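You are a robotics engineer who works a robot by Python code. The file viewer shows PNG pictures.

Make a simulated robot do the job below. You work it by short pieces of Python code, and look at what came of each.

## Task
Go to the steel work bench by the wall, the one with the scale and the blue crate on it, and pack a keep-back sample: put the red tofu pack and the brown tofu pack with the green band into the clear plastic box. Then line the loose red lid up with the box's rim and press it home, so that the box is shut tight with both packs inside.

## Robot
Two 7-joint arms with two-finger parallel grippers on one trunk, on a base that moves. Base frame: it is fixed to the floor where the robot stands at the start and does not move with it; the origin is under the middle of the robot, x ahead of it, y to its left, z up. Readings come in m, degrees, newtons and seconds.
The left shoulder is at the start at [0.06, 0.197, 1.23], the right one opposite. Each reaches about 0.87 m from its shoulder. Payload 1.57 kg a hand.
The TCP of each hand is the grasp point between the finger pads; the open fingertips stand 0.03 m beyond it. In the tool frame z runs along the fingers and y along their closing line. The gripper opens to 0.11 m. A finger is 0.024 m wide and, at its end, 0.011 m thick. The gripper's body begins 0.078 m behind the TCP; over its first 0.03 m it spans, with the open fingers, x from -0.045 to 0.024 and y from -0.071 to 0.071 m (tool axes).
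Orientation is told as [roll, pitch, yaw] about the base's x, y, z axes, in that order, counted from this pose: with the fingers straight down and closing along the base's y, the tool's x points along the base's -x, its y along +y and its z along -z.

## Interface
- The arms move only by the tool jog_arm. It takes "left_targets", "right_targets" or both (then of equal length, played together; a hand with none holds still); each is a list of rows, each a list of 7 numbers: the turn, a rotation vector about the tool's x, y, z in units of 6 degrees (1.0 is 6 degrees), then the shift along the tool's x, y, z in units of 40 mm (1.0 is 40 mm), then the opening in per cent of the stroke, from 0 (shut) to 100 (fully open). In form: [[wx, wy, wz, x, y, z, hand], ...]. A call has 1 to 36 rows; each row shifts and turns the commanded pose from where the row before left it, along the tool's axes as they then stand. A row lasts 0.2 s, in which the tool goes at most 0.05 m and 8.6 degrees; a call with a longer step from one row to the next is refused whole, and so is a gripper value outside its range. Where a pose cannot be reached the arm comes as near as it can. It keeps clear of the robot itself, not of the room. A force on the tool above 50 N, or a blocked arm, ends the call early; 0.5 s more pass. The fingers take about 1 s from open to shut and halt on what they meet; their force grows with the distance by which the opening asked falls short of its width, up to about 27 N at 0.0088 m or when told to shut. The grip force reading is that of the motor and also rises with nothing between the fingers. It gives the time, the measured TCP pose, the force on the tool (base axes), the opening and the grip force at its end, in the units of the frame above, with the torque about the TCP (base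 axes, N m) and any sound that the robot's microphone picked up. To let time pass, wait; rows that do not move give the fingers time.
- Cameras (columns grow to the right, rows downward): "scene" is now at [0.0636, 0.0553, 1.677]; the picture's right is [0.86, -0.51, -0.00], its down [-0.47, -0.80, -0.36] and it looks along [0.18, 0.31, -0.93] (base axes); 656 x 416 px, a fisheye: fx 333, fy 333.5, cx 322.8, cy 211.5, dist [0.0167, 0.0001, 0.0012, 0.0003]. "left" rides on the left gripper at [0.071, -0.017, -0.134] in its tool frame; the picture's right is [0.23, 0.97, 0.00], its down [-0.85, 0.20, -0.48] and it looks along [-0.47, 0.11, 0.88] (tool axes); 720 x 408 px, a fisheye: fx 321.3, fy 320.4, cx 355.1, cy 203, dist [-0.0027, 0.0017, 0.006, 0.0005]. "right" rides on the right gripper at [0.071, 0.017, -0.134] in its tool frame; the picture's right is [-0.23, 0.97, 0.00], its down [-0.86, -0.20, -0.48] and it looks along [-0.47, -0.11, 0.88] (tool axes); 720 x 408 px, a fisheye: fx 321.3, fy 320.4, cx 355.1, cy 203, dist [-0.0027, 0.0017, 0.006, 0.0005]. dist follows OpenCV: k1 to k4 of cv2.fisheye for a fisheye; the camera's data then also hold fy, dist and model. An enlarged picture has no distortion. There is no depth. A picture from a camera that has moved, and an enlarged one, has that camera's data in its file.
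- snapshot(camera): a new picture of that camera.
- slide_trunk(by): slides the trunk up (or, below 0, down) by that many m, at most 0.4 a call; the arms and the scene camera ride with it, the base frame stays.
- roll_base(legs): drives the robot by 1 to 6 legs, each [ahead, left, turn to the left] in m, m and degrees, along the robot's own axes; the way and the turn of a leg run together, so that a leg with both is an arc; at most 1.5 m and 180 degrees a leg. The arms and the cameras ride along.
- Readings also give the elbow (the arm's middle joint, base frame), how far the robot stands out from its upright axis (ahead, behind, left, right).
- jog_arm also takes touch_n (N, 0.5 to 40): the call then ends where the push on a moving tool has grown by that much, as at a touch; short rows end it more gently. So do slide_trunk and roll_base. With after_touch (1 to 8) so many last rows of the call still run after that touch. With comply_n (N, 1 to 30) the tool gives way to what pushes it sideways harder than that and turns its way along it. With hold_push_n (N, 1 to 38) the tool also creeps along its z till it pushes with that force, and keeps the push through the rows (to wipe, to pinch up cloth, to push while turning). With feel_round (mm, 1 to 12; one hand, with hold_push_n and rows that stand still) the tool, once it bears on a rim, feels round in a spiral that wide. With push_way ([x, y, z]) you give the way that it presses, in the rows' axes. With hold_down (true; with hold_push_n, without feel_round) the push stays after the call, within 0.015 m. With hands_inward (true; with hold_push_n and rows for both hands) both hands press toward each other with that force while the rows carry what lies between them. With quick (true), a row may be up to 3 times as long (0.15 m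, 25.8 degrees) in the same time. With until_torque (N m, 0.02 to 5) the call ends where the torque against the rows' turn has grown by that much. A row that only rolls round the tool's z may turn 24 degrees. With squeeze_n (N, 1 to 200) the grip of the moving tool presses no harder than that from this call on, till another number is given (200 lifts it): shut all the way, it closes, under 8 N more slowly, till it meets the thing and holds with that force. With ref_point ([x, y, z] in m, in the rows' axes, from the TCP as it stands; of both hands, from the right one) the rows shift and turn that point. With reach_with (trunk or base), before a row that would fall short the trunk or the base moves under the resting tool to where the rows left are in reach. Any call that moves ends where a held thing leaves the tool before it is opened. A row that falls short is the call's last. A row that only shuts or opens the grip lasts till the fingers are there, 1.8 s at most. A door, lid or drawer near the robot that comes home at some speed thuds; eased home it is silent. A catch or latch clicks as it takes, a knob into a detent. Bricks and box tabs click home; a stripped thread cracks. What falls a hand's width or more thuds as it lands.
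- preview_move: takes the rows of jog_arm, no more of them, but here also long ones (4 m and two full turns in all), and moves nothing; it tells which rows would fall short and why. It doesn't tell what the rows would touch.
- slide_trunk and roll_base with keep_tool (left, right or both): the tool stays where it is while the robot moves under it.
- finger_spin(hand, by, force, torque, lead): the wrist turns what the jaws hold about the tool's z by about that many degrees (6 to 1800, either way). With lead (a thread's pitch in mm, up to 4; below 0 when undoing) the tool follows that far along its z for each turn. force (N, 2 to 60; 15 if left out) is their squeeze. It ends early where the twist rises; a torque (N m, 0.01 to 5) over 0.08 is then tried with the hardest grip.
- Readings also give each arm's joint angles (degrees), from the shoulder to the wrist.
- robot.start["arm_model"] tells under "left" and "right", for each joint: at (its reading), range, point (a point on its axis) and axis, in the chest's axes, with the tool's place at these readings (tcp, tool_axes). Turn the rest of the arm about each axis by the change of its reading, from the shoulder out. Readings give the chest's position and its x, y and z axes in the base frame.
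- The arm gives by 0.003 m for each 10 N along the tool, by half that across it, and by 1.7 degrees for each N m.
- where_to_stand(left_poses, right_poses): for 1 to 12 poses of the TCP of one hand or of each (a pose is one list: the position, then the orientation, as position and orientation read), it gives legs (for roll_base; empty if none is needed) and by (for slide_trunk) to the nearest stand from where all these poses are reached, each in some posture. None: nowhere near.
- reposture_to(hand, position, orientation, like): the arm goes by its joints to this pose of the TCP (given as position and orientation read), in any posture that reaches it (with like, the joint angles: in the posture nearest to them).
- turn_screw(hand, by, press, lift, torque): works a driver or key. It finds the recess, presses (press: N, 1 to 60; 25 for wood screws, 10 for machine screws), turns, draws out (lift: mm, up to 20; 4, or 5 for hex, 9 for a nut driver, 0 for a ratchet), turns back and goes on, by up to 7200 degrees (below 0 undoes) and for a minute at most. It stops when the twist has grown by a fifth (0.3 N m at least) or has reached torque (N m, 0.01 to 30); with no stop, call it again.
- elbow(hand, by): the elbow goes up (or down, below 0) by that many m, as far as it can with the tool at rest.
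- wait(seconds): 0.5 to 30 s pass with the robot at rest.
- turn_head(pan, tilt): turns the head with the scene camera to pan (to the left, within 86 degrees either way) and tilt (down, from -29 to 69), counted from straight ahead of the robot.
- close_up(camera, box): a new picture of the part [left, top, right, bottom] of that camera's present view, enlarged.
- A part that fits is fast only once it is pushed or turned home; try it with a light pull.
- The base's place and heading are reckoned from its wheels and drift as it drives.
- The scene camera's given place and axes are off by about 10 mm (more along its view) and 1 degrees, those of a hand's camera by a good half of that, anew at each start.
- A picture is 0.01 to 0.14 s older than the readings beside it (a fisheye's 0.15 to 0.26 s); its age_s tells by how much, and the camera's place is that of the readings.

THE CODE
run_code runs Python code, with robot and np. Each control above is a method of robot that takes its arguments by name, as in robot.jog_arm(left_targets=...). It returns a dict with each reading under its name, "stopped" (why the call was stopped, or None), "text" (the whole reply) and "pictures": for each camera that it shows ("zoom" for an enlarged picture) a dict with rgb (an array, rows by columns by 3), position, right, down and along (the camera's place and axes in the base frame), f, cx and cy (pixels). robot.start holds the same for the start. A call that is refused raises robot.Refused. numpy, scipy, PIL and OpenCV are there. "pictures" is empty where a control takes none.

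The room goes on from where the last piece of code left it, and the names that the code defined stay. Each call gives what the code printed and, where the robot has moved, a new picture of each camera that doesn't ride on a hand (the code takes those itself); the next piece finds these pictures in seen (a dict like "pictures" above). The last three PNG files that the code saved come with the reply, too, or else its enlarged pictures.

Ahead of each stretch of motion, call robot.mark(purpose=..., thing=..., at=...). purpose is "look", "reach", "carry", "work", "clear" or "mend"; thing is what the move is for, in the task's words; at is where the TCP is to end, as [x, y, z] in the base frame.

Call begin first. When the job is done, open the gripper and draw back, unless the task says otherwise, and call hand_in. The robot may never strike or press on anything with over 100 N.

Request:
begin()

```text
The code runs in /workdir/runs/start0.
time_s: 0.0
left_position: [0.3736, 0.4008, 1.1534]
left_orientation: [-0.1, 0.1, 0.1]
left_ft_force: [0.8, -0.2, -0.3]
left_ft_torque: [-0.03, -0.02, -0.05]
left_grip_width: 0.1099
left_grasp_force: 0.1
left_joint angles: [28.5, 10.2, -4.9, 111.3, 1.0, 58.5, -33.9]
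left_elbow: [0.1365, 0.2422, 1.5289]
right_position: [0.3088, 0.0507, 1.2109]
right_orientation: [-0.1, -0.1, 0.0]
right_ft_force: [0.1, -0.3, 0.0]
right_ft_torque: [-0.02, -0.02, 0.0]
right_grip_width: 0.1102
right_grasp_force: 0.0
right_joint angles: [-32.2, 2.5, 13.2, 109.7, -0.6, 67.8, 45.6]
right_elbow: [0.0961, -0.1651, 1.5396]
trunk travel left (down, up): [-0.725, 0.265]
robot x, y, heading: [-0.0008, 0.0047, 0.2]
stands out: [0.427, 0.29, 0.472, 0.288]
chest position: [0.001, 0.0013, 1.2281]
chest axes: [[1.0, 0.0, -0.0013], [0.0, 1.0, -0.0013], [0.0013, 0.0013, 1.0]]
head pan, tilt: [59.5, 68.6]
at 0 s; pictures: scene
```

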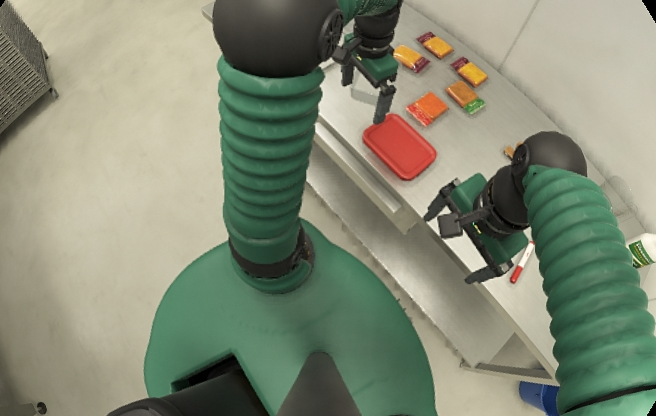

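```python
import json
from PIL import Image
st=robot.start
print({k:v for k,v in st.items() if k not in('pictures','text')})
def save(p,name):
    Image.fromarray(np.asarray(p['rgb']).astype(np.uint8)).save(name)
def meta(p): return {k:v for k,v in p.items() if k!='rgb'}
print(meta(st['pictures']['scene']))
l=robot.snapshot(camera='left'); r=robot.snapshot(camera='right')
print(l['text'])
pl=l['pictures']['left']; pr=r['pictures']['right']
print(meta(pl),meta(pr))
save(pl,'l0.png'); save(pr,'r0.png')
z=robot.close_up(camera='scene',box=[320,10,540,190])
print(meta(z['pictures']['zoom']))
save(z['pictures']['zoom'],'z0.png')
```

```text
{'stopped': None, 'time_s': 0.0, 'left_position': [0.3736, 0.4008, 1.1534], 'left_orientation': [-0.1, 0.1, 0.1], 'left_ft_force': [0.8, -0.2, -0.3], 'left_ft_torque': [-0.03, -0.02, -0.05], 'left_grip_width': 0.1099, 'left_grasp_force': 0.1, 'left_joint angles': [28.5, 10.2, -4.9, 111.3, 1.0, 58.5, -33.9], 'left_elbow': [0.1365, 0.2422, 1.5289], 'right_position': [0.3088, 0.0507, 1.2109], 'right_orientation': [-0.1, -0.1, 0.0], 'right_ft_force': [0.1, -0.3, 0.0], 'right_ft_torque': [-0.02, -0.02, 0.0], 'right_grip_width': 0.1102, 'right_grasp_force': 0.0, 'right_joint angles': [-32.2, 2.5, 13.2, 109.7, -0.6, 67.8, 45.6], 'right_elbow': [0.0961, -0.1651, 1.5396], 'trunk travel left (down, up)': [-0.725, 0.265], 'robot x, y, heading': [-0.0008, 0.0047, 0.2], 'stands out': [0.427, 0.29, 0.472, 0.288], 'chest position': [0.001, 0.0013, 1.2281], 'chest axes': [[1.0, 0.0, -0.0013], [0.0, 1.0, -0.0013], [0.0013, 0.0013, 1.0]], 'head pan, tilt': [59.5, 68.6], 'arm_model': {'left': {'at': [28.51, 10.18, -4.93, 111.32, 1.01, 58.51, -33.89], 'range': [[-129.0, 129.0], [-18.0, 155.0], [-147.0, 147.0], [2.0, 147.0], [-164.0, 164.0], [-115.0, 115.0],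 [-172.0, 172.0]], 'point': [[0.0585, 0.1957, -0.0987], [0.0584, 0.1955, 0.0013], [0.0727, 0.2033, 0.0931], [0.1353, 0.2406, 0.301], [0.2211, 0.2976, 0.2798], [0.3702, 0.3978, 0.1703], [0.3704, 0.3979, 0.1003]], 'axis': [[-0.0013, -0.0013, 1.0], [-0.4774, 0.8787, 0.0005], [-0.1539, -0.083, -0.9846], [-0.55, 0.835, 0.0156], [-0.7087, -0.4765, 0.5203], [-0.5577, 0.83, 0.0005], [-0.0017, -0.0017, 1.0]], 'slides': [False, False, False, False, False, False, False], 'tcp': [0.3707, 0.3982, -0.0727], 'tool_axes': [[-1.0, -0.0001, -0.0017], [-0.0001, 1.0, 0.0017], [0.0017, 0.0017, -1.0]]}, 'right': {'at': [-32.17, 2.5, 13.21, 109.74, -0.64, 67.79, 45.61], 'range': [[-129.0, 129.0], [-18.0, 155.0], [-147.0, 147.0], [2.0, 147.0], [-164.0, 164.0], [-115.0, 115.0], [-172.0, 172.0]], 'point': [[0.0585, -0.1987, -0.0992], [0.0584, -0.1988, 0.0008], [0.0617, -0.1968, 0.0939], [0.0943, -0.1668, 0.3097], [0.1681, -0.092, 0.3054], [0.3045, 0.0473, 0.2263], [0.3047, 0.0474, 0.1563]], 'axis': [[0.0013, 0.0013, -1.0], [-0.5324, 0.8465, 0.0004], [0.0356, 0.0219, 0.9991], [-0.7116, 0.7025, 0.01], [0.6484, 0.6621, -0.3757], [-0.7145, 0.6996, -0.0003], [0.0019, 0.0015, -1.0]], 'slides': [False, False, False, False, False, False, False], 'tcp': [0.305, 0.0477, -0.0167], 'tool_axes': [[-1.0, 0.0001, -0.0019], [0.0001, 1.0, 0.0015], [0.0019, 0.0015, -1.0]]}}}
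{'position': array([0.0636, 0.0553, 1.677 ]), 'right': array([ 8.612e-01, -5.083e-01, -5.000e-04]), 'down': array([-0.4738, -0.8025, -0.3627]), 'along': array([ 0.184 ,  0.3126, -0.9319]), 'f': 333.0, 'cx': 322.8, 'cy': 211.5, 'fy': 333.5, 'dist': array([0.0167, 0.0001, 0.0012, 0.0003]), 'model': 'fisheye', 'age_s': 0.192}
taken
{'position': array([0.3033, 0.3845, 1.2871]), 'right': array([-2.270e-01,  9.739e-01, -3.000e-04]), 'down': array([0.8554, 0.1995, 0.4778]), 'along': array([ 0.4655,  0.1081, -0.8784]), 'f': 321.3, 'cx': 355.1, 'cy': 203.0, 'fy': 320.4, 'dist': array([-0.0027,  0.0017,  0.006 ,  0.0005]), 'model': 'fisheye', 'age_s': 0.253} {'position': array([0.2372, 0.0673, 1.3447]), 'right': array([ 0.2277,  0.9737, -0.0022]), 'down': array([ 0.8555, -0.199 ,  0.4781]), 'along': array([ 0.4651, -0.1108, -0.8783]), 'f': 321.3, 'cx': 355.1, 'cy': 203.0, 'fy': 320.4, 'dist': array([-0.0027,  0.0017,  0.006 ,  0.0005]), 'model': 'fisheye', 'age_s': 0.223}
{'position': array([0.0636, 0.0553, 1.677 ]), 'right': array([ 8.612e-01, -5.083e-01, -5.000e-04]), 'down': array([-0.4738, -0.8025, -0.3627]), 'along': array([ 0.184 ,  0.3126, -0.9319]), 'f': 735.6, 'cx': 6.7, 'cy': 652.1, 'age_s': 0.192}
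at 0 s; pictures: l0.png, r0.png, z0.png
```

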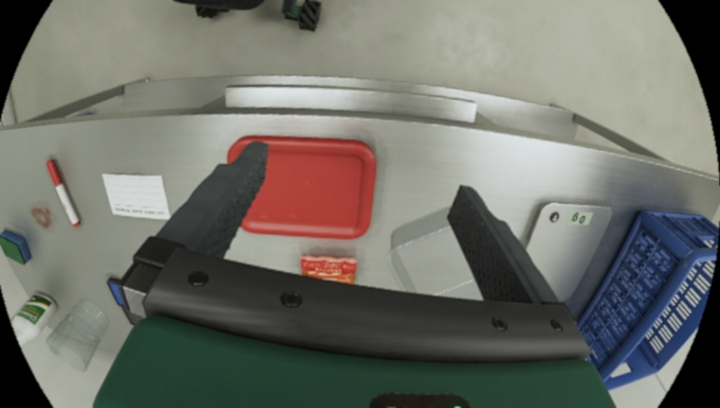

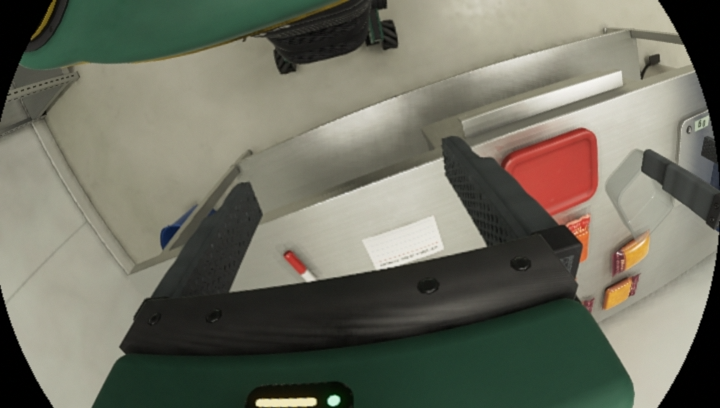

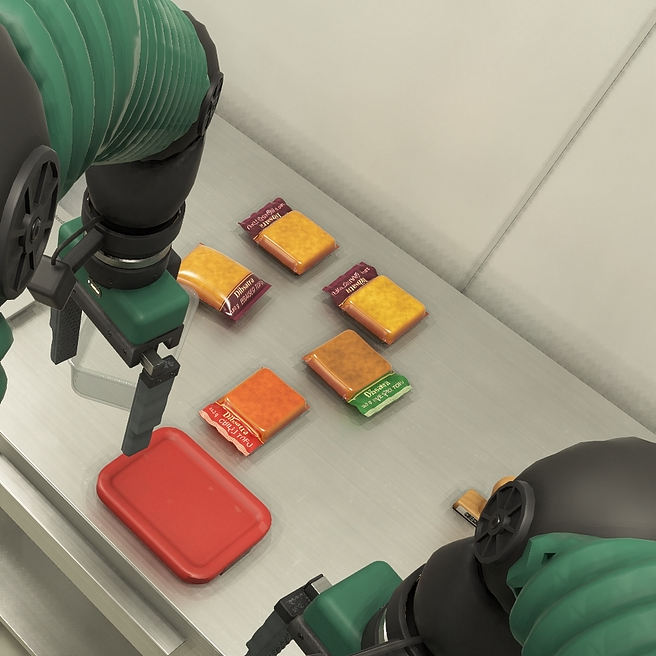

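```python
import cv2
def ray(p,u,v):
    f=p['f']; fy=p.get('fy',f)
    x=(u-p['cx'])/f; y=(v-p['cy'])/fy
    if p.get('model')=='fisheye':
        k=p['dist']; rd=np.hypot(x,y); th=rd
        for _ in range(20):
            t2=th*th
            g=th*(1+k[0]*t2+k[1]*t2**2+k[2]*t2**3+k[3]*t2**4)-rd
            dg=1+3*k[0]*t2+5*k[1]*t2**2+7*k[2]*t2**3+9*k[3]*t2**4
            th-=g/dg
        s=np.sin(th)/rd if rd>1e-9 else 1
        d=np.array([x*s,y*s,np.cos(th)])
    else:
        d=np.array([x,y,1.]); d/=np.linalg.norm(d)
    w=d[0]*np.array(p['right'])+d[1]*np.array(p['down'])+d[2]*np.array(p['along'])
    return w/np.linalg.norm(w)
def proj(p,P):
    P=np.atleast_2d(np.array(P,float))-np.array(p['position'])
    x=P@np.array(p['right']); y=P@np.array(p['down']); z=P@np.array(p['along'])
    f=p['f']; fy=p.get('fy',f)
    if p.get('model')=='fisheye':
        k=p['dist']; r=np.hypot(x,y); th=np.arctan2(r,z); t2=th*th
        rd=th*(1+k[0]*t2+k[1]*t2**2+k[2]*t2**3+k[3]*t2**4)
        s=rd/np.maximum(r,1e-12)
        return np.stack([p['cx']+f*x*s,p['cy']+fy*y*s],-1)
    return np.stack([p['cx']+f*x/z,p['cy']+fy*y/z],-1)
def onz(p,u,v,z):
    d=ray(p,u,v); o=np.array(p['position'])
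    return o+d*(z-o[2])/d[2]
def tri(obs):
    A=np.zeros((3,3)); b=np.zeros(3)
    for p,u,v in obs:
        d=ray(p,u,v); M=np.eye(3)-np.outer(d,d); A+=M; b+=M@np.array(p['position'])
    X=np.linalg.solve(A,b)
    err=[np.linalg.norm(np.cross(X-np.array(p['position']),ray(p,u,v))) for p,u,v in obs]
    return X,np.round(err,4)
def zoom(cam,box,name=None):
    z=robot.close_up(camera=cam,box=box)['pictures']['zoom']
    if name: save(z,name)
    return z
ps0=st['pictures']['scene']; pl0=pl; pr0=pr
zs0=z['pictures']['zoom']
zl1=zoom('left',[210,110,410,310],'zl1.png')
zl2=zoom('left',[360,170,520,330],'zl2.png')
zr1=zoom('right',[490,110,720,340],'zr1.png')
for q in (zl1,zl2,zr1): print(meta(q),q['rgb'].shape)
```

```text
{'position': array([0.3033, 0.3845, 1.2871]), 'right': array([-2.270e-01,  9.739e-01, -3.000e-04]), 'down': array([0.8554, 0.1995, 0.4778]), 'along': array([ 0.4655,  0.1081, -0.8784]), 'f': 1033.7, 'cx': 528.7, 'cy': 332.9, 'age_s': 0.253} (720, 720, 3)
{'position': array([0.3033, 0.3845, 1.2871]), 'right': array([-2.270e-01,  9.739e-01, -3.000e-04]), 'down': array([0.8554, 0.1995, 0.4778]), 'along': array([ 0.4655,  0.1081, -0.8784]), 'f': 1231.1, 'cx': -18.8, 'cy': 144.6, 'age_s': 0.253} (720, 720, 3)
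{'position': array([0.2372, 0.0673, 1.3447]), 'right': array([ 0.2277,  0.9737, -0.0022]), 'down': array([ 0.8555, -0.199 ,  0.4781]), 'along': array([ 0.4651, -0.1108, -0.8783]), 'f': 167.9, 'cx': 359.9, 'cy': 359.9, 'age_s': 0.223} (720, 720, 3)
at 0 s; pictures: zl1.png, zl2.png, zr1.png
```

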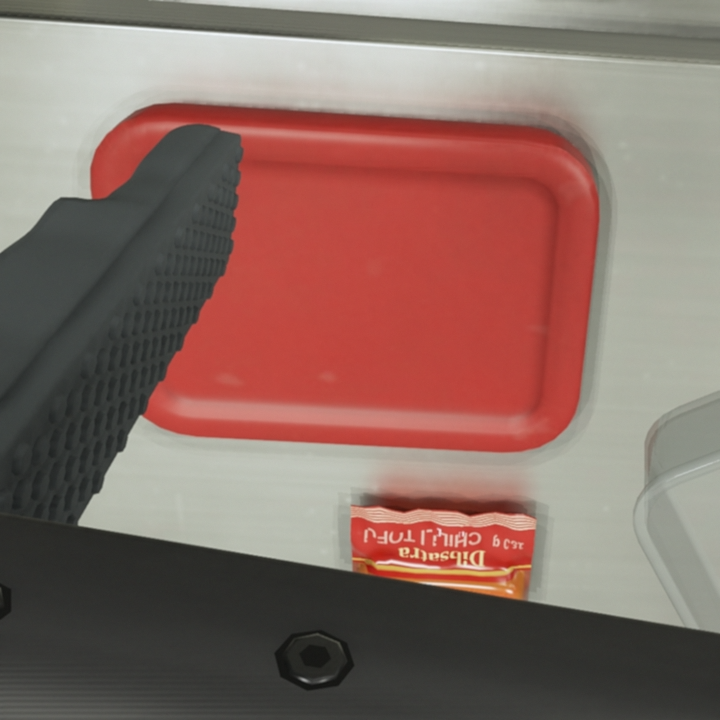

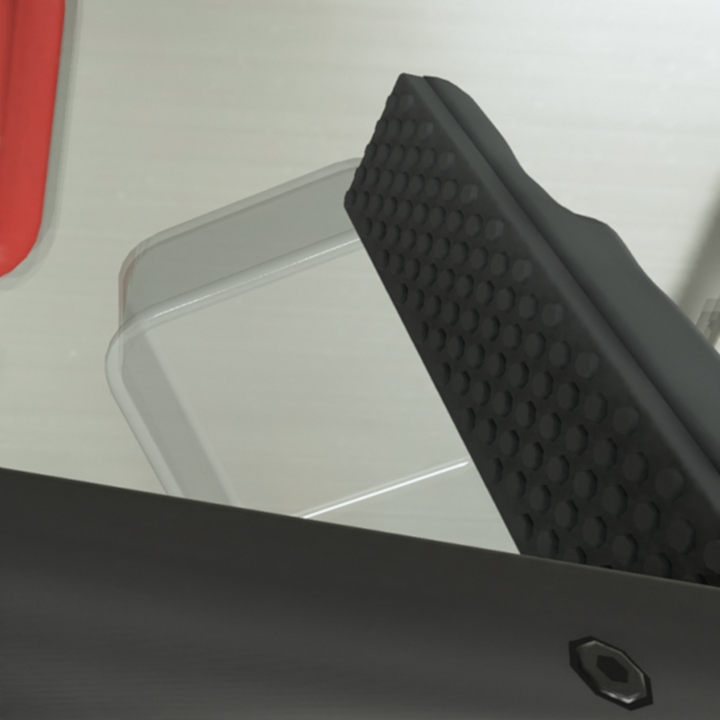

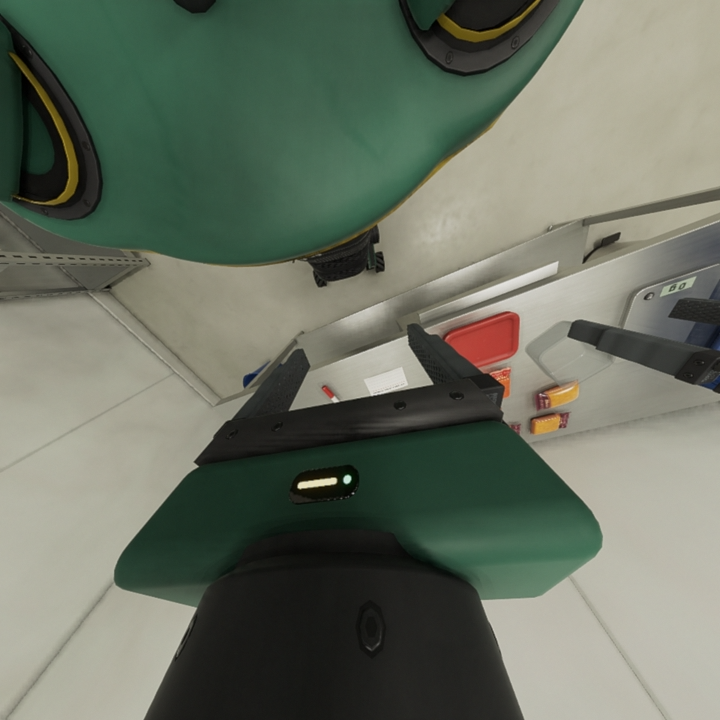

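```python
zr1=zoom('right',[495,115,655,275],'zr1.png')
zs1=zoom('scene',[355,75,455,185],'zs1.png')
zs2=zoom('scene',[400,45,495,135],'zs2.png')
for q in (zr1,zs1,zs2): print(meta(q),q['rgb'].shape)
```

```text
{'position': array([0.2372, 0.0673, 1.3447]), 'right': array([ 0.2277,  0.9737, -0.0022]), 'down': array([ 0.8555, -0.199 ,  0.4781]), 'along': array([ 0.4651, -0.1108, -0.8783]), 'f': 773.7, 'cx': -360.3, 'cy': 390.5, 'age_s': 0.223} (720, 720, 3)
{'position': array([0.0636, 0.0553, 1.677 ]), 'right': array([ 8.612e-01, -5.083e-01, -5.000e-04]), 'down': array([-0.4738, -0.8025, -0.3627]), 'along': array([ 0.184 ,  0.3126, -0.9319]), 'f': 1739.7, 'cx': -142.0, 'cy': 795.0, 'age_s': 0.192} (656, 656, 3)
{'position': array([0.0636, 0.0553, 1.677 ]), 'right': array([ 8.612e-01, -5.083e-01, -5.000e-04]), 'down': array([-0.4738, -0.8025, -0.3627]), 'along': array([ 0.184 ,  0.3126, -0.9319]), 'f': 1719.3, 'cx': -412.7, 'cy': 1047.6, 'age_s': 0.192} (656, 656, 3)
at 0 s; pictures: zr1.png, zs1.png, zs2.png
```

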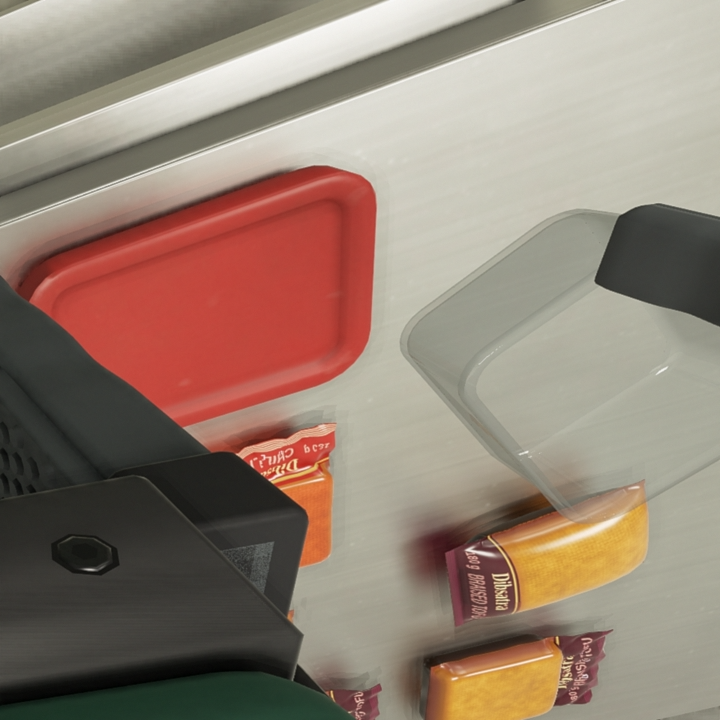

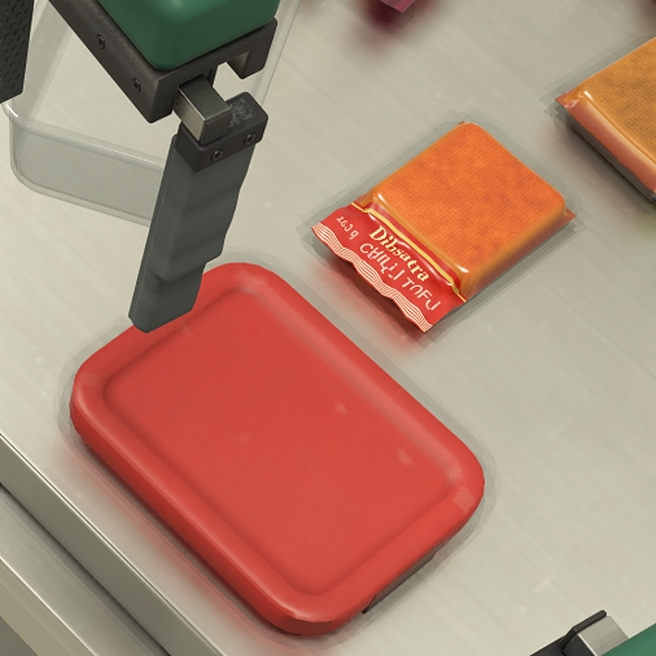

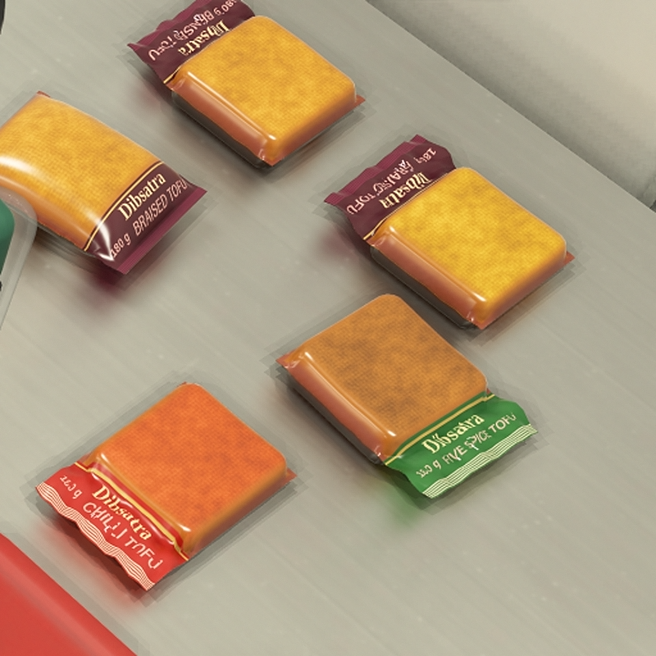

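```python
print('chilli corner A',tri([(zs1,313,228),(zl1,536,514),(zr1,335,424)]))
print(tri([(zs1,313,228),(zl1,536,514)]),tri([(zl1,536,514),(zr1,335,424)]),tri([(zs1,313,228),(zr1,335,424)]))
print('chilli corner B',tri([(zs1,425,332),(zl1,351,506)]))
print('scuff1',tri([(zs1,342,408),(zl1,328,377),(zr1,183,383)]),tri([(zl1,328,377),(zr1,183,383)]))
print('scuff2',tri([(zs1,405,457),(zl1,230,380)]))
print('scuff3',tri([(zl1,538,329),(zr1,335,293)]))
zs3=zoom('scene',[390,140,445,190],'zs3.png')
zs4=zoom('scene',[335,55,405,125],'zs4.png')
zr2=zoom('right',[495,115,575,195],'zr2.png')
```

```text
chilli corner A (array([0.59755068, 0.46092002, 0.90640659]), array([0.0112, 0.0045, 0.0069]))
(array([0.56503258, 0.44841541, 0.9505336 ]), array([0.0014, 0.0014])) (array([0.60188944, 0.45738642, 0.90083166]), array([0.0002, 0.0002])) (array([0.64287584, 0.50529591, 0.84630758]), array([0.0035, 0.0035]))
chilli corner B (array([0.58463632, 0.37322909, 0.94023903]), array([0.0001, 0.0001]))
scuff1 (array([0.53809939, 0.35647762, 0.91499211]), array([0.0114, 0.0037, 0.0084])) (array([0.544196  , 0.35247735, 0.90644114]), array([0.0012, 0.0012]))
scuff2 (array([0.53089936, 0.31858609, 0.94296212]), array([0.0012, 0.0012]))
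scuff3 (array([0.50011255, 0.43462268, 0.90750965]), array([0.0015, 0.0015]))
at 0 s; pictures: zs3.png, zs4.png, zr2.png
```

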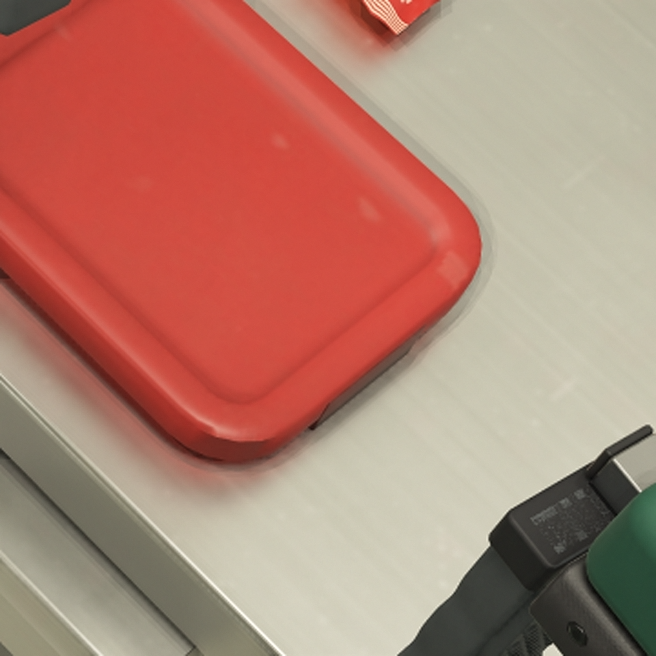

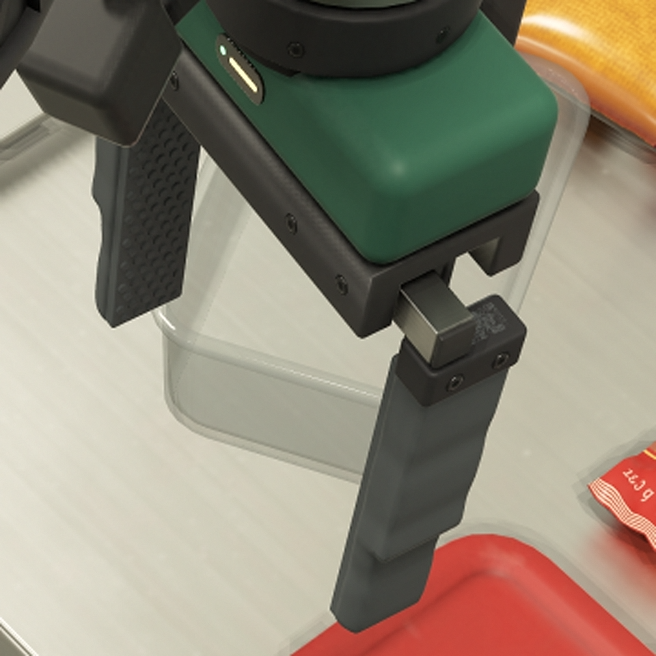

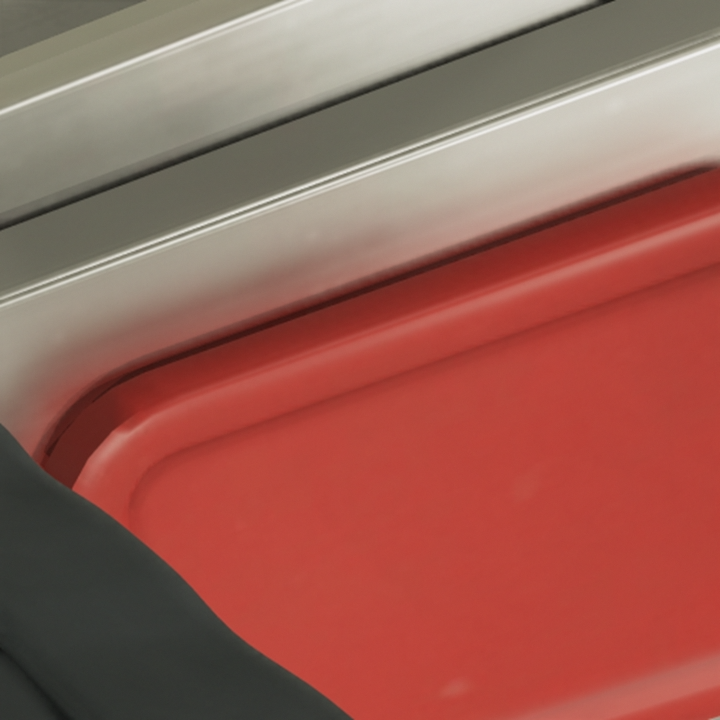

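```python
from PIL import ImageDraw
def ortho(p,z,x0,x1,y0,y1,res=0.0005,grid=0.05):
    # image up=+x, left=+y
    xs=np.arange(x1,x0,-res); ys=np.arange(y1,y0,-res)
    X,Y=np.meshgrid(xs,ys,indexing='ij')
    P=np.stack([X.ravel(),Y.ravel(),np.full(X.size,z)],-1)
    uv=proj(p,P).reshape(X.shape+(2,)).astype(np.float32)
    im=cv2.remap(np.asarray(p['rgb']).astype(np.uint8),uv[...,0],uv[...,1],cv2.INTER_CUBIC)
    if grid:
        for x in np.arange(np.ceil(x0/grid)*grid,x1,grid):
            r=int(round((x1-x)/res)); cv2.line(im,(0,r),(12,r),(0,0,255),1); cv2.putText(im,'%.2f'%x,(14,r+4),0,0.4,(0,0,255),1)
            for y in np.arange(np.ceil(y0/grid)*grid,y1,grid):
                c=int(round((y1-y)/res)); cv2.drawMarker(im,(c,r),(0,0,255),cv2.MARKER_CROSS,6,1)
        for y in np.arange(np.ceil(y0/grid)*grid,y1,grid):
            c=int(round((y1-y)/res)); cv2.putText(im,'%.2f'%y,(c-14,12),0,0.4,(0,0,255),1)
    return im
Image.fromarray(ortho(zs0,0.91,0.35,0.95,0.15,0.75,0.0007)).save('o1.png')
Image.fromarray(ortho(pl0,0.91,0.35,0.95,0.15,0.75,0.0007)).save('o2.png')
Image.fromarray(ortho(pr0,0.91,0.35,0.95,0.15,0.75,0.0007)).save('o3.png')
```

```text
at 0 s; pictures: o1.png, o2.png, o3.png
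```

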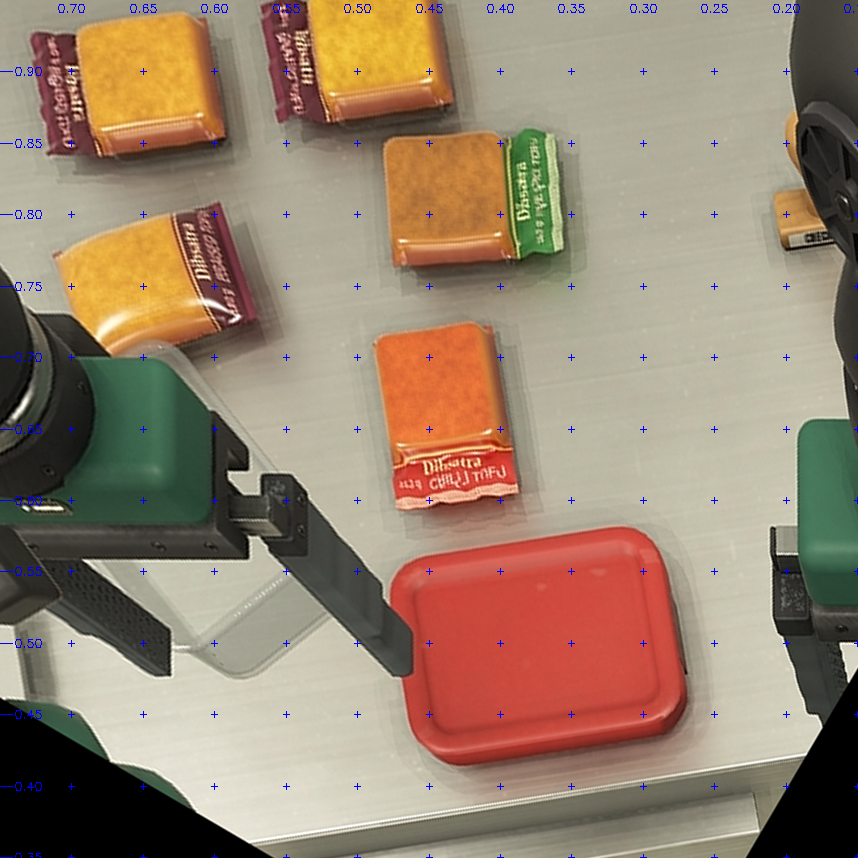

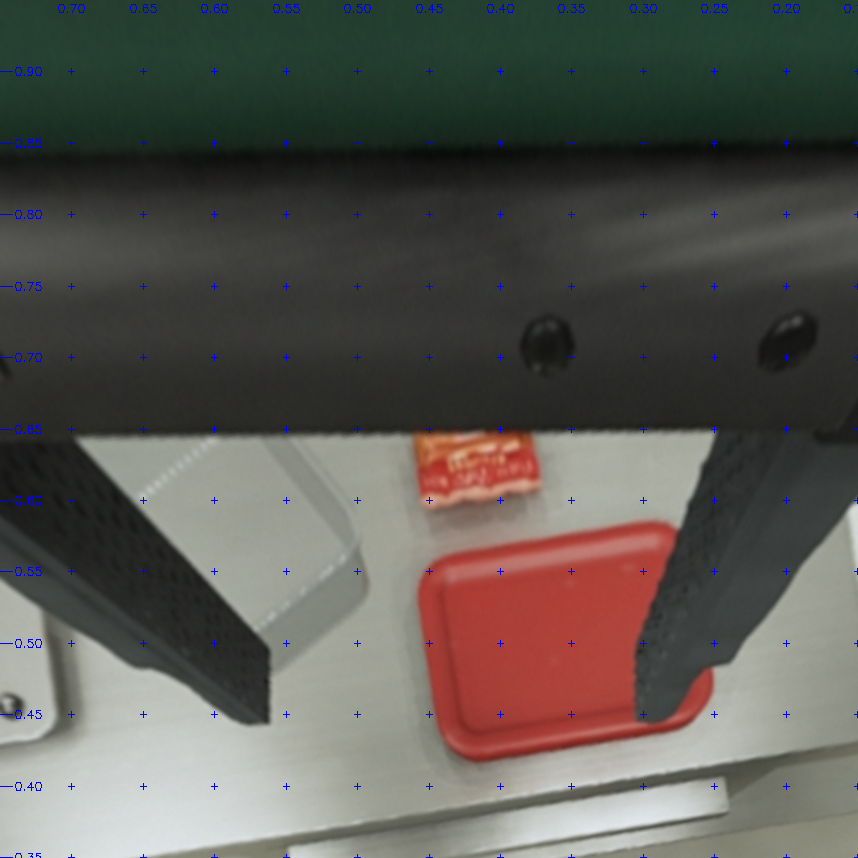

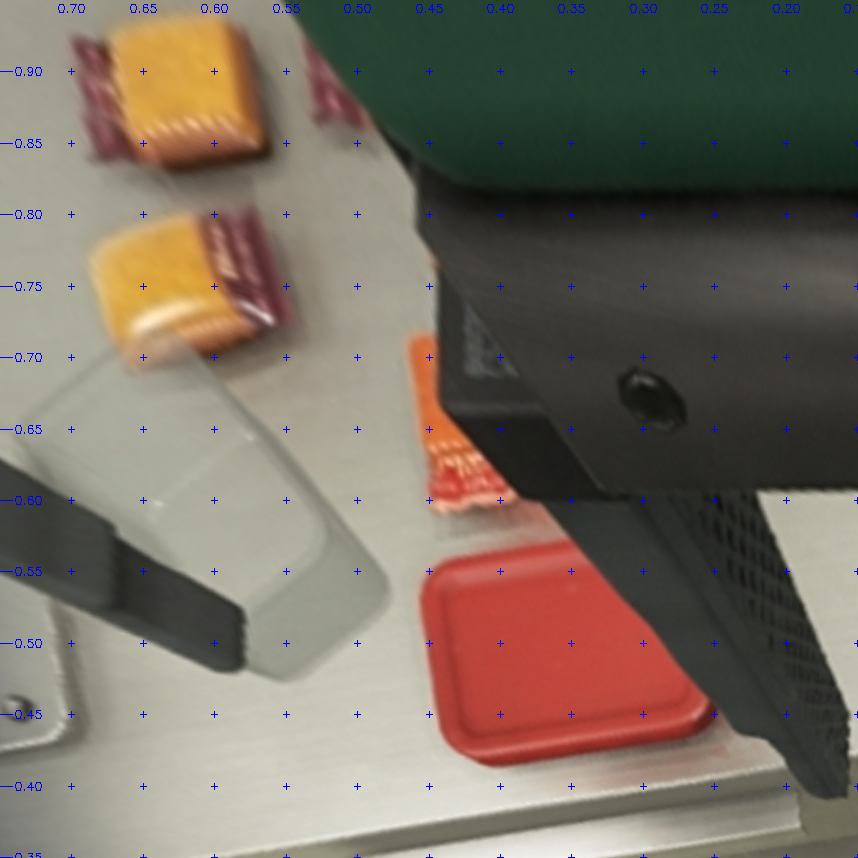

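```python
Image.fromarray(ortho(pr0,0.05,-0.3,0.9,-0.6,0.9,0.002,0.1)).save('o1.png')
zb=zoom('right',[255,0,415,100],'o2.png')
Image.fromarray(ortho(ps0,1.12,-0.4,0.5,-0.4,0.6,0.0015,0.1)).save('o3.png')
for poses in ([[0.81,0.42,0.93,0,0,90]],[[0.81,0.42,0.93,0,0,-90]],[[0.81,0.42,0.93,0,0,-90],[0.675,0.425,0.93,0,0,8],[0.585,0.59,1.02,0,0,38]]):
    print(robot.where_to_stand(left_poses=poses)['text'])
    print(robot.where_to_stand(right_poses=poses)['text'])
```

```text
legs: [[0.15, 0.3, 0.0], [0.0, 0.0, -90.0]]
by: 0.0
legs: [[0.15, 0.225, 0.0], [0.0, 0.0, 90.0]]
by: 0.0
legs: [[0.15, 0.3, 0.0], [0.0, 0.0, -90.0]]
by: 0.0
legs: [[0.15, 0.225, 0.0], [0.0, 0.0, 90.0]]
by: 0.0
legs: [[0.075, 0.225, 0.0], [0.0, 0.0, -30.0]]
by: 0.0
legs: [[0.15, 0.225, 0.0], [0.0, 0.0, 90.0]]
by: 0.0
at 0 s; pictures: scene, o1.png, o2.png, o3.png
```

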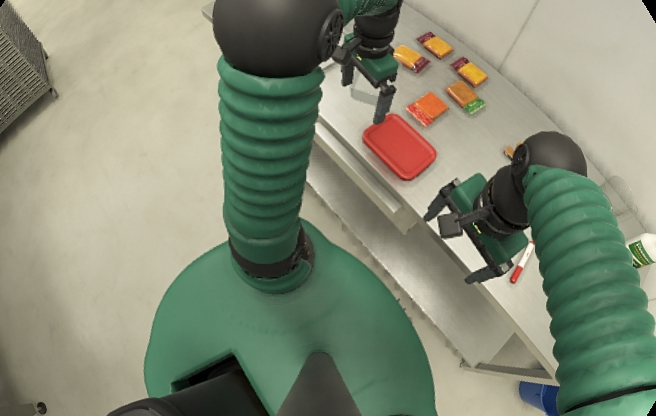

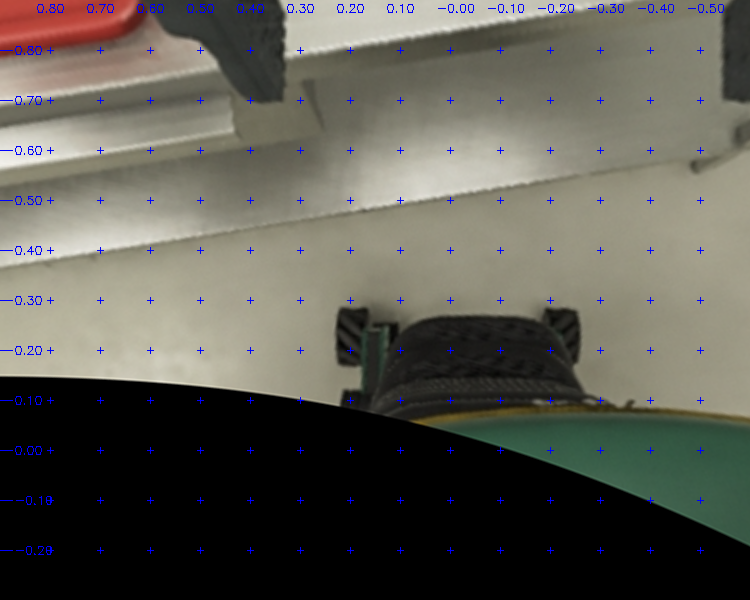

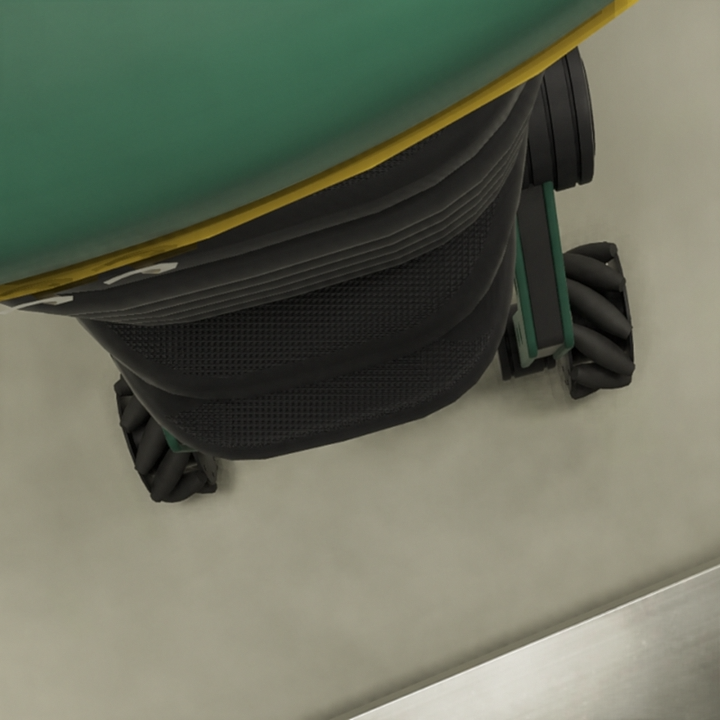

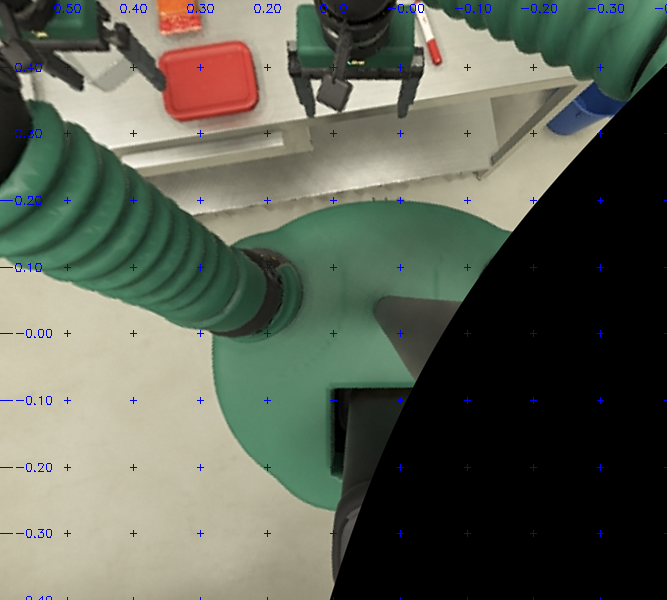

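```python
za=zoom('left',[180,0,400,130],'o1.png')
zb2=zoom('scene',[380,250,570,416],'o2.png')
Image.fromarray(ortho(pl0,0.2,0.0,0.9,-0.7,1.5,0.002,0.1)).save('o3.png')
```

```text
at 0 s; pictures: o1.png, o2.png, o3.png
```

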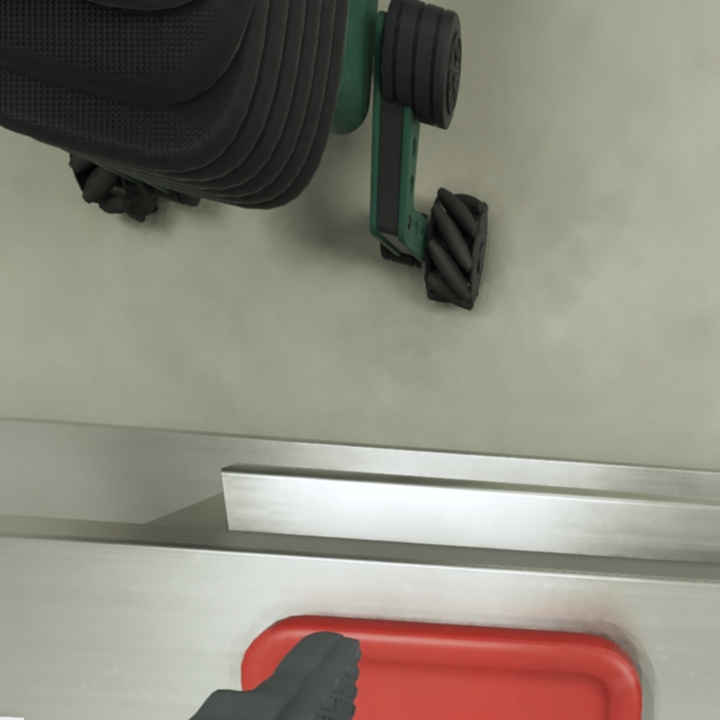

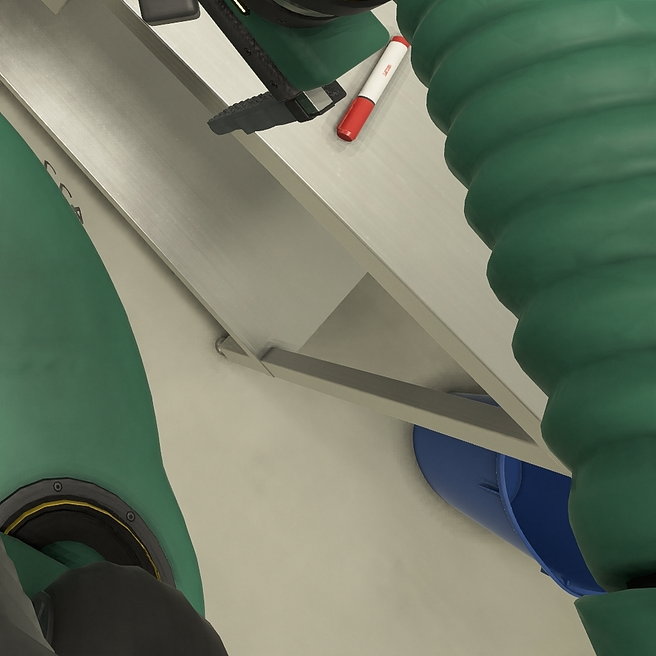

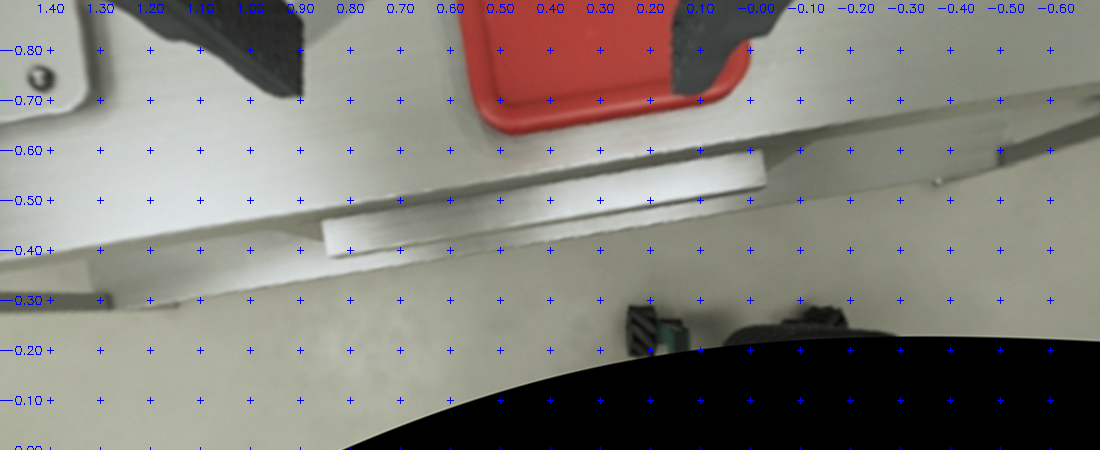

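```python
from scipy.spatial.transform import Rotation as Rot
R0=np.array([[-1,0,0],[0,1,0],[0,0,-1.]])  # columns: tool x,y,z in base at zero orientation
def Rof(o): return Rot.from_euler('xyz',o,degrees=True).as_matrix()@R0
def oof(R): return Rot.from_matrix(R@R0.T).as_euler('xyz',degrees=True)
def pose(s,h): return np.array(s[h+'_position']),Rof(s[h+'_orientation'])
def gridimg(p,marks=None,step=50):
    im=np.ascontiguousarray(np.asarray(p['rgb']).astype(np.uint8)).copy()
    if marks is not None:
        for u,v in marks:
            cv2.drawMarker(im,(int(round(u)),int(round(v))),(0,255,255),cv2.MARKER_CROSS,12,1)
    return im
def tips(s,h):
    t,R=pose(s,h); w=s[h+'_grip_width']/2
    return np.array([t+R@np.array([x,sy*(w+d),0.03]) for sy in(-1,1) for d in (0,0.011) for x in(-0.012,0.012)])
fl1=zoom('left',[225,125,295,195]); fl2=zoom('left',[430,170,500,240])
fr1=zoom('right',[205,165,275,235]); fr2=zoom('right',[425,120,495,190])
fs1=zoom('scene',[330,65,400,135]); fs2=zoom('scene',[412,195,512,295])
Image.fromarray(np.hstack([gridimg(q,proj(q,tips(st,'left'))) for q in(fl1,fl2)])).save('o1.png')
Image.fromarray(np.hstack([gridimg(q,proj(q,tips(st,'right'))) for q in(fr1,fr2)])).save('o2.png')
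Image.fromarray(np.hstack([gridimg(fs1,proj(fs1,tips(st,'left'))),gridimg(fs2,proj(fs2,tips(st,'right')))])).save('o3.png')
for q,h in((fl1,'left'),(fl2,'left'),(fr1,'right'),(fr2,'right'),(fs1,'left'),(fs2,'right')): print(q['f'],np.round(proj(q,tips(st,h))).tolist())
print('foot',onz(zb2,222,345,0))
for zz in(0.15,0.2,0.25): print(zz,onz(zb2,273,376,zz))
```

```text
2685.9 [[353.0, 515.0], [382.0, 168.0], [184.0, 480.0], [203.0, 129.0], [1921.0, 836.0], [2047.0, 533.0], [2067.0, 866.0], [2202.0, 567.0]]
2685.9 [[-1463.0, 108.0], [-1433.0, -238.0], [-1632.0, 74.0], [-1613.0, -277.0], [105.0, 430.0], [232.0, 127.0], [252.0, 460.0], [386.0, 161.0]]
2685.9 [[672.0, 494.0], [546.0, 193.0], [526.0, 525.0], [392.0, 227.0], [2238.0, 170.0], [2207.0, -174.0], [2406.0, 136.0], [2386.0, -213.0]]
2685.9 [[-1289.0, 903.0], [-1415.0, 602.0], [-1434.0, 933.0], [-1568.0, 636.0], [277.0, 579.0], [246.0, 235.0], [445.0, 544.0], [425.0, 195.0]]
2447.2 [[471.0, 517.0], [398.0, 555.0], [494.0, 546.0], [421.0, 584.0], [252.0, 243.0], [181.0, 277.0], [231.0, 217.0], [160.0, 251.0]]
1750.1 [[419.0, 504.0], [352.0, 548.0], [445.0, 538.0], [379.0, 583.0], [173.0, 185.0], [109.0, 223.0], [150.0, 155.0], [87.0, 193.0]]
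foot [ 0.58243095 -0.4703946   0.        ]
0.15 [ 0.5833184  -0.51020053  0.15      ]
0.2 [ 0.56630077 -0.49168381  0.2       ]
0.25 [ 0.54928314 -0.4731671   0.25      ]
at 0 s; pictures: o1.png, o2.png, o3.png
```

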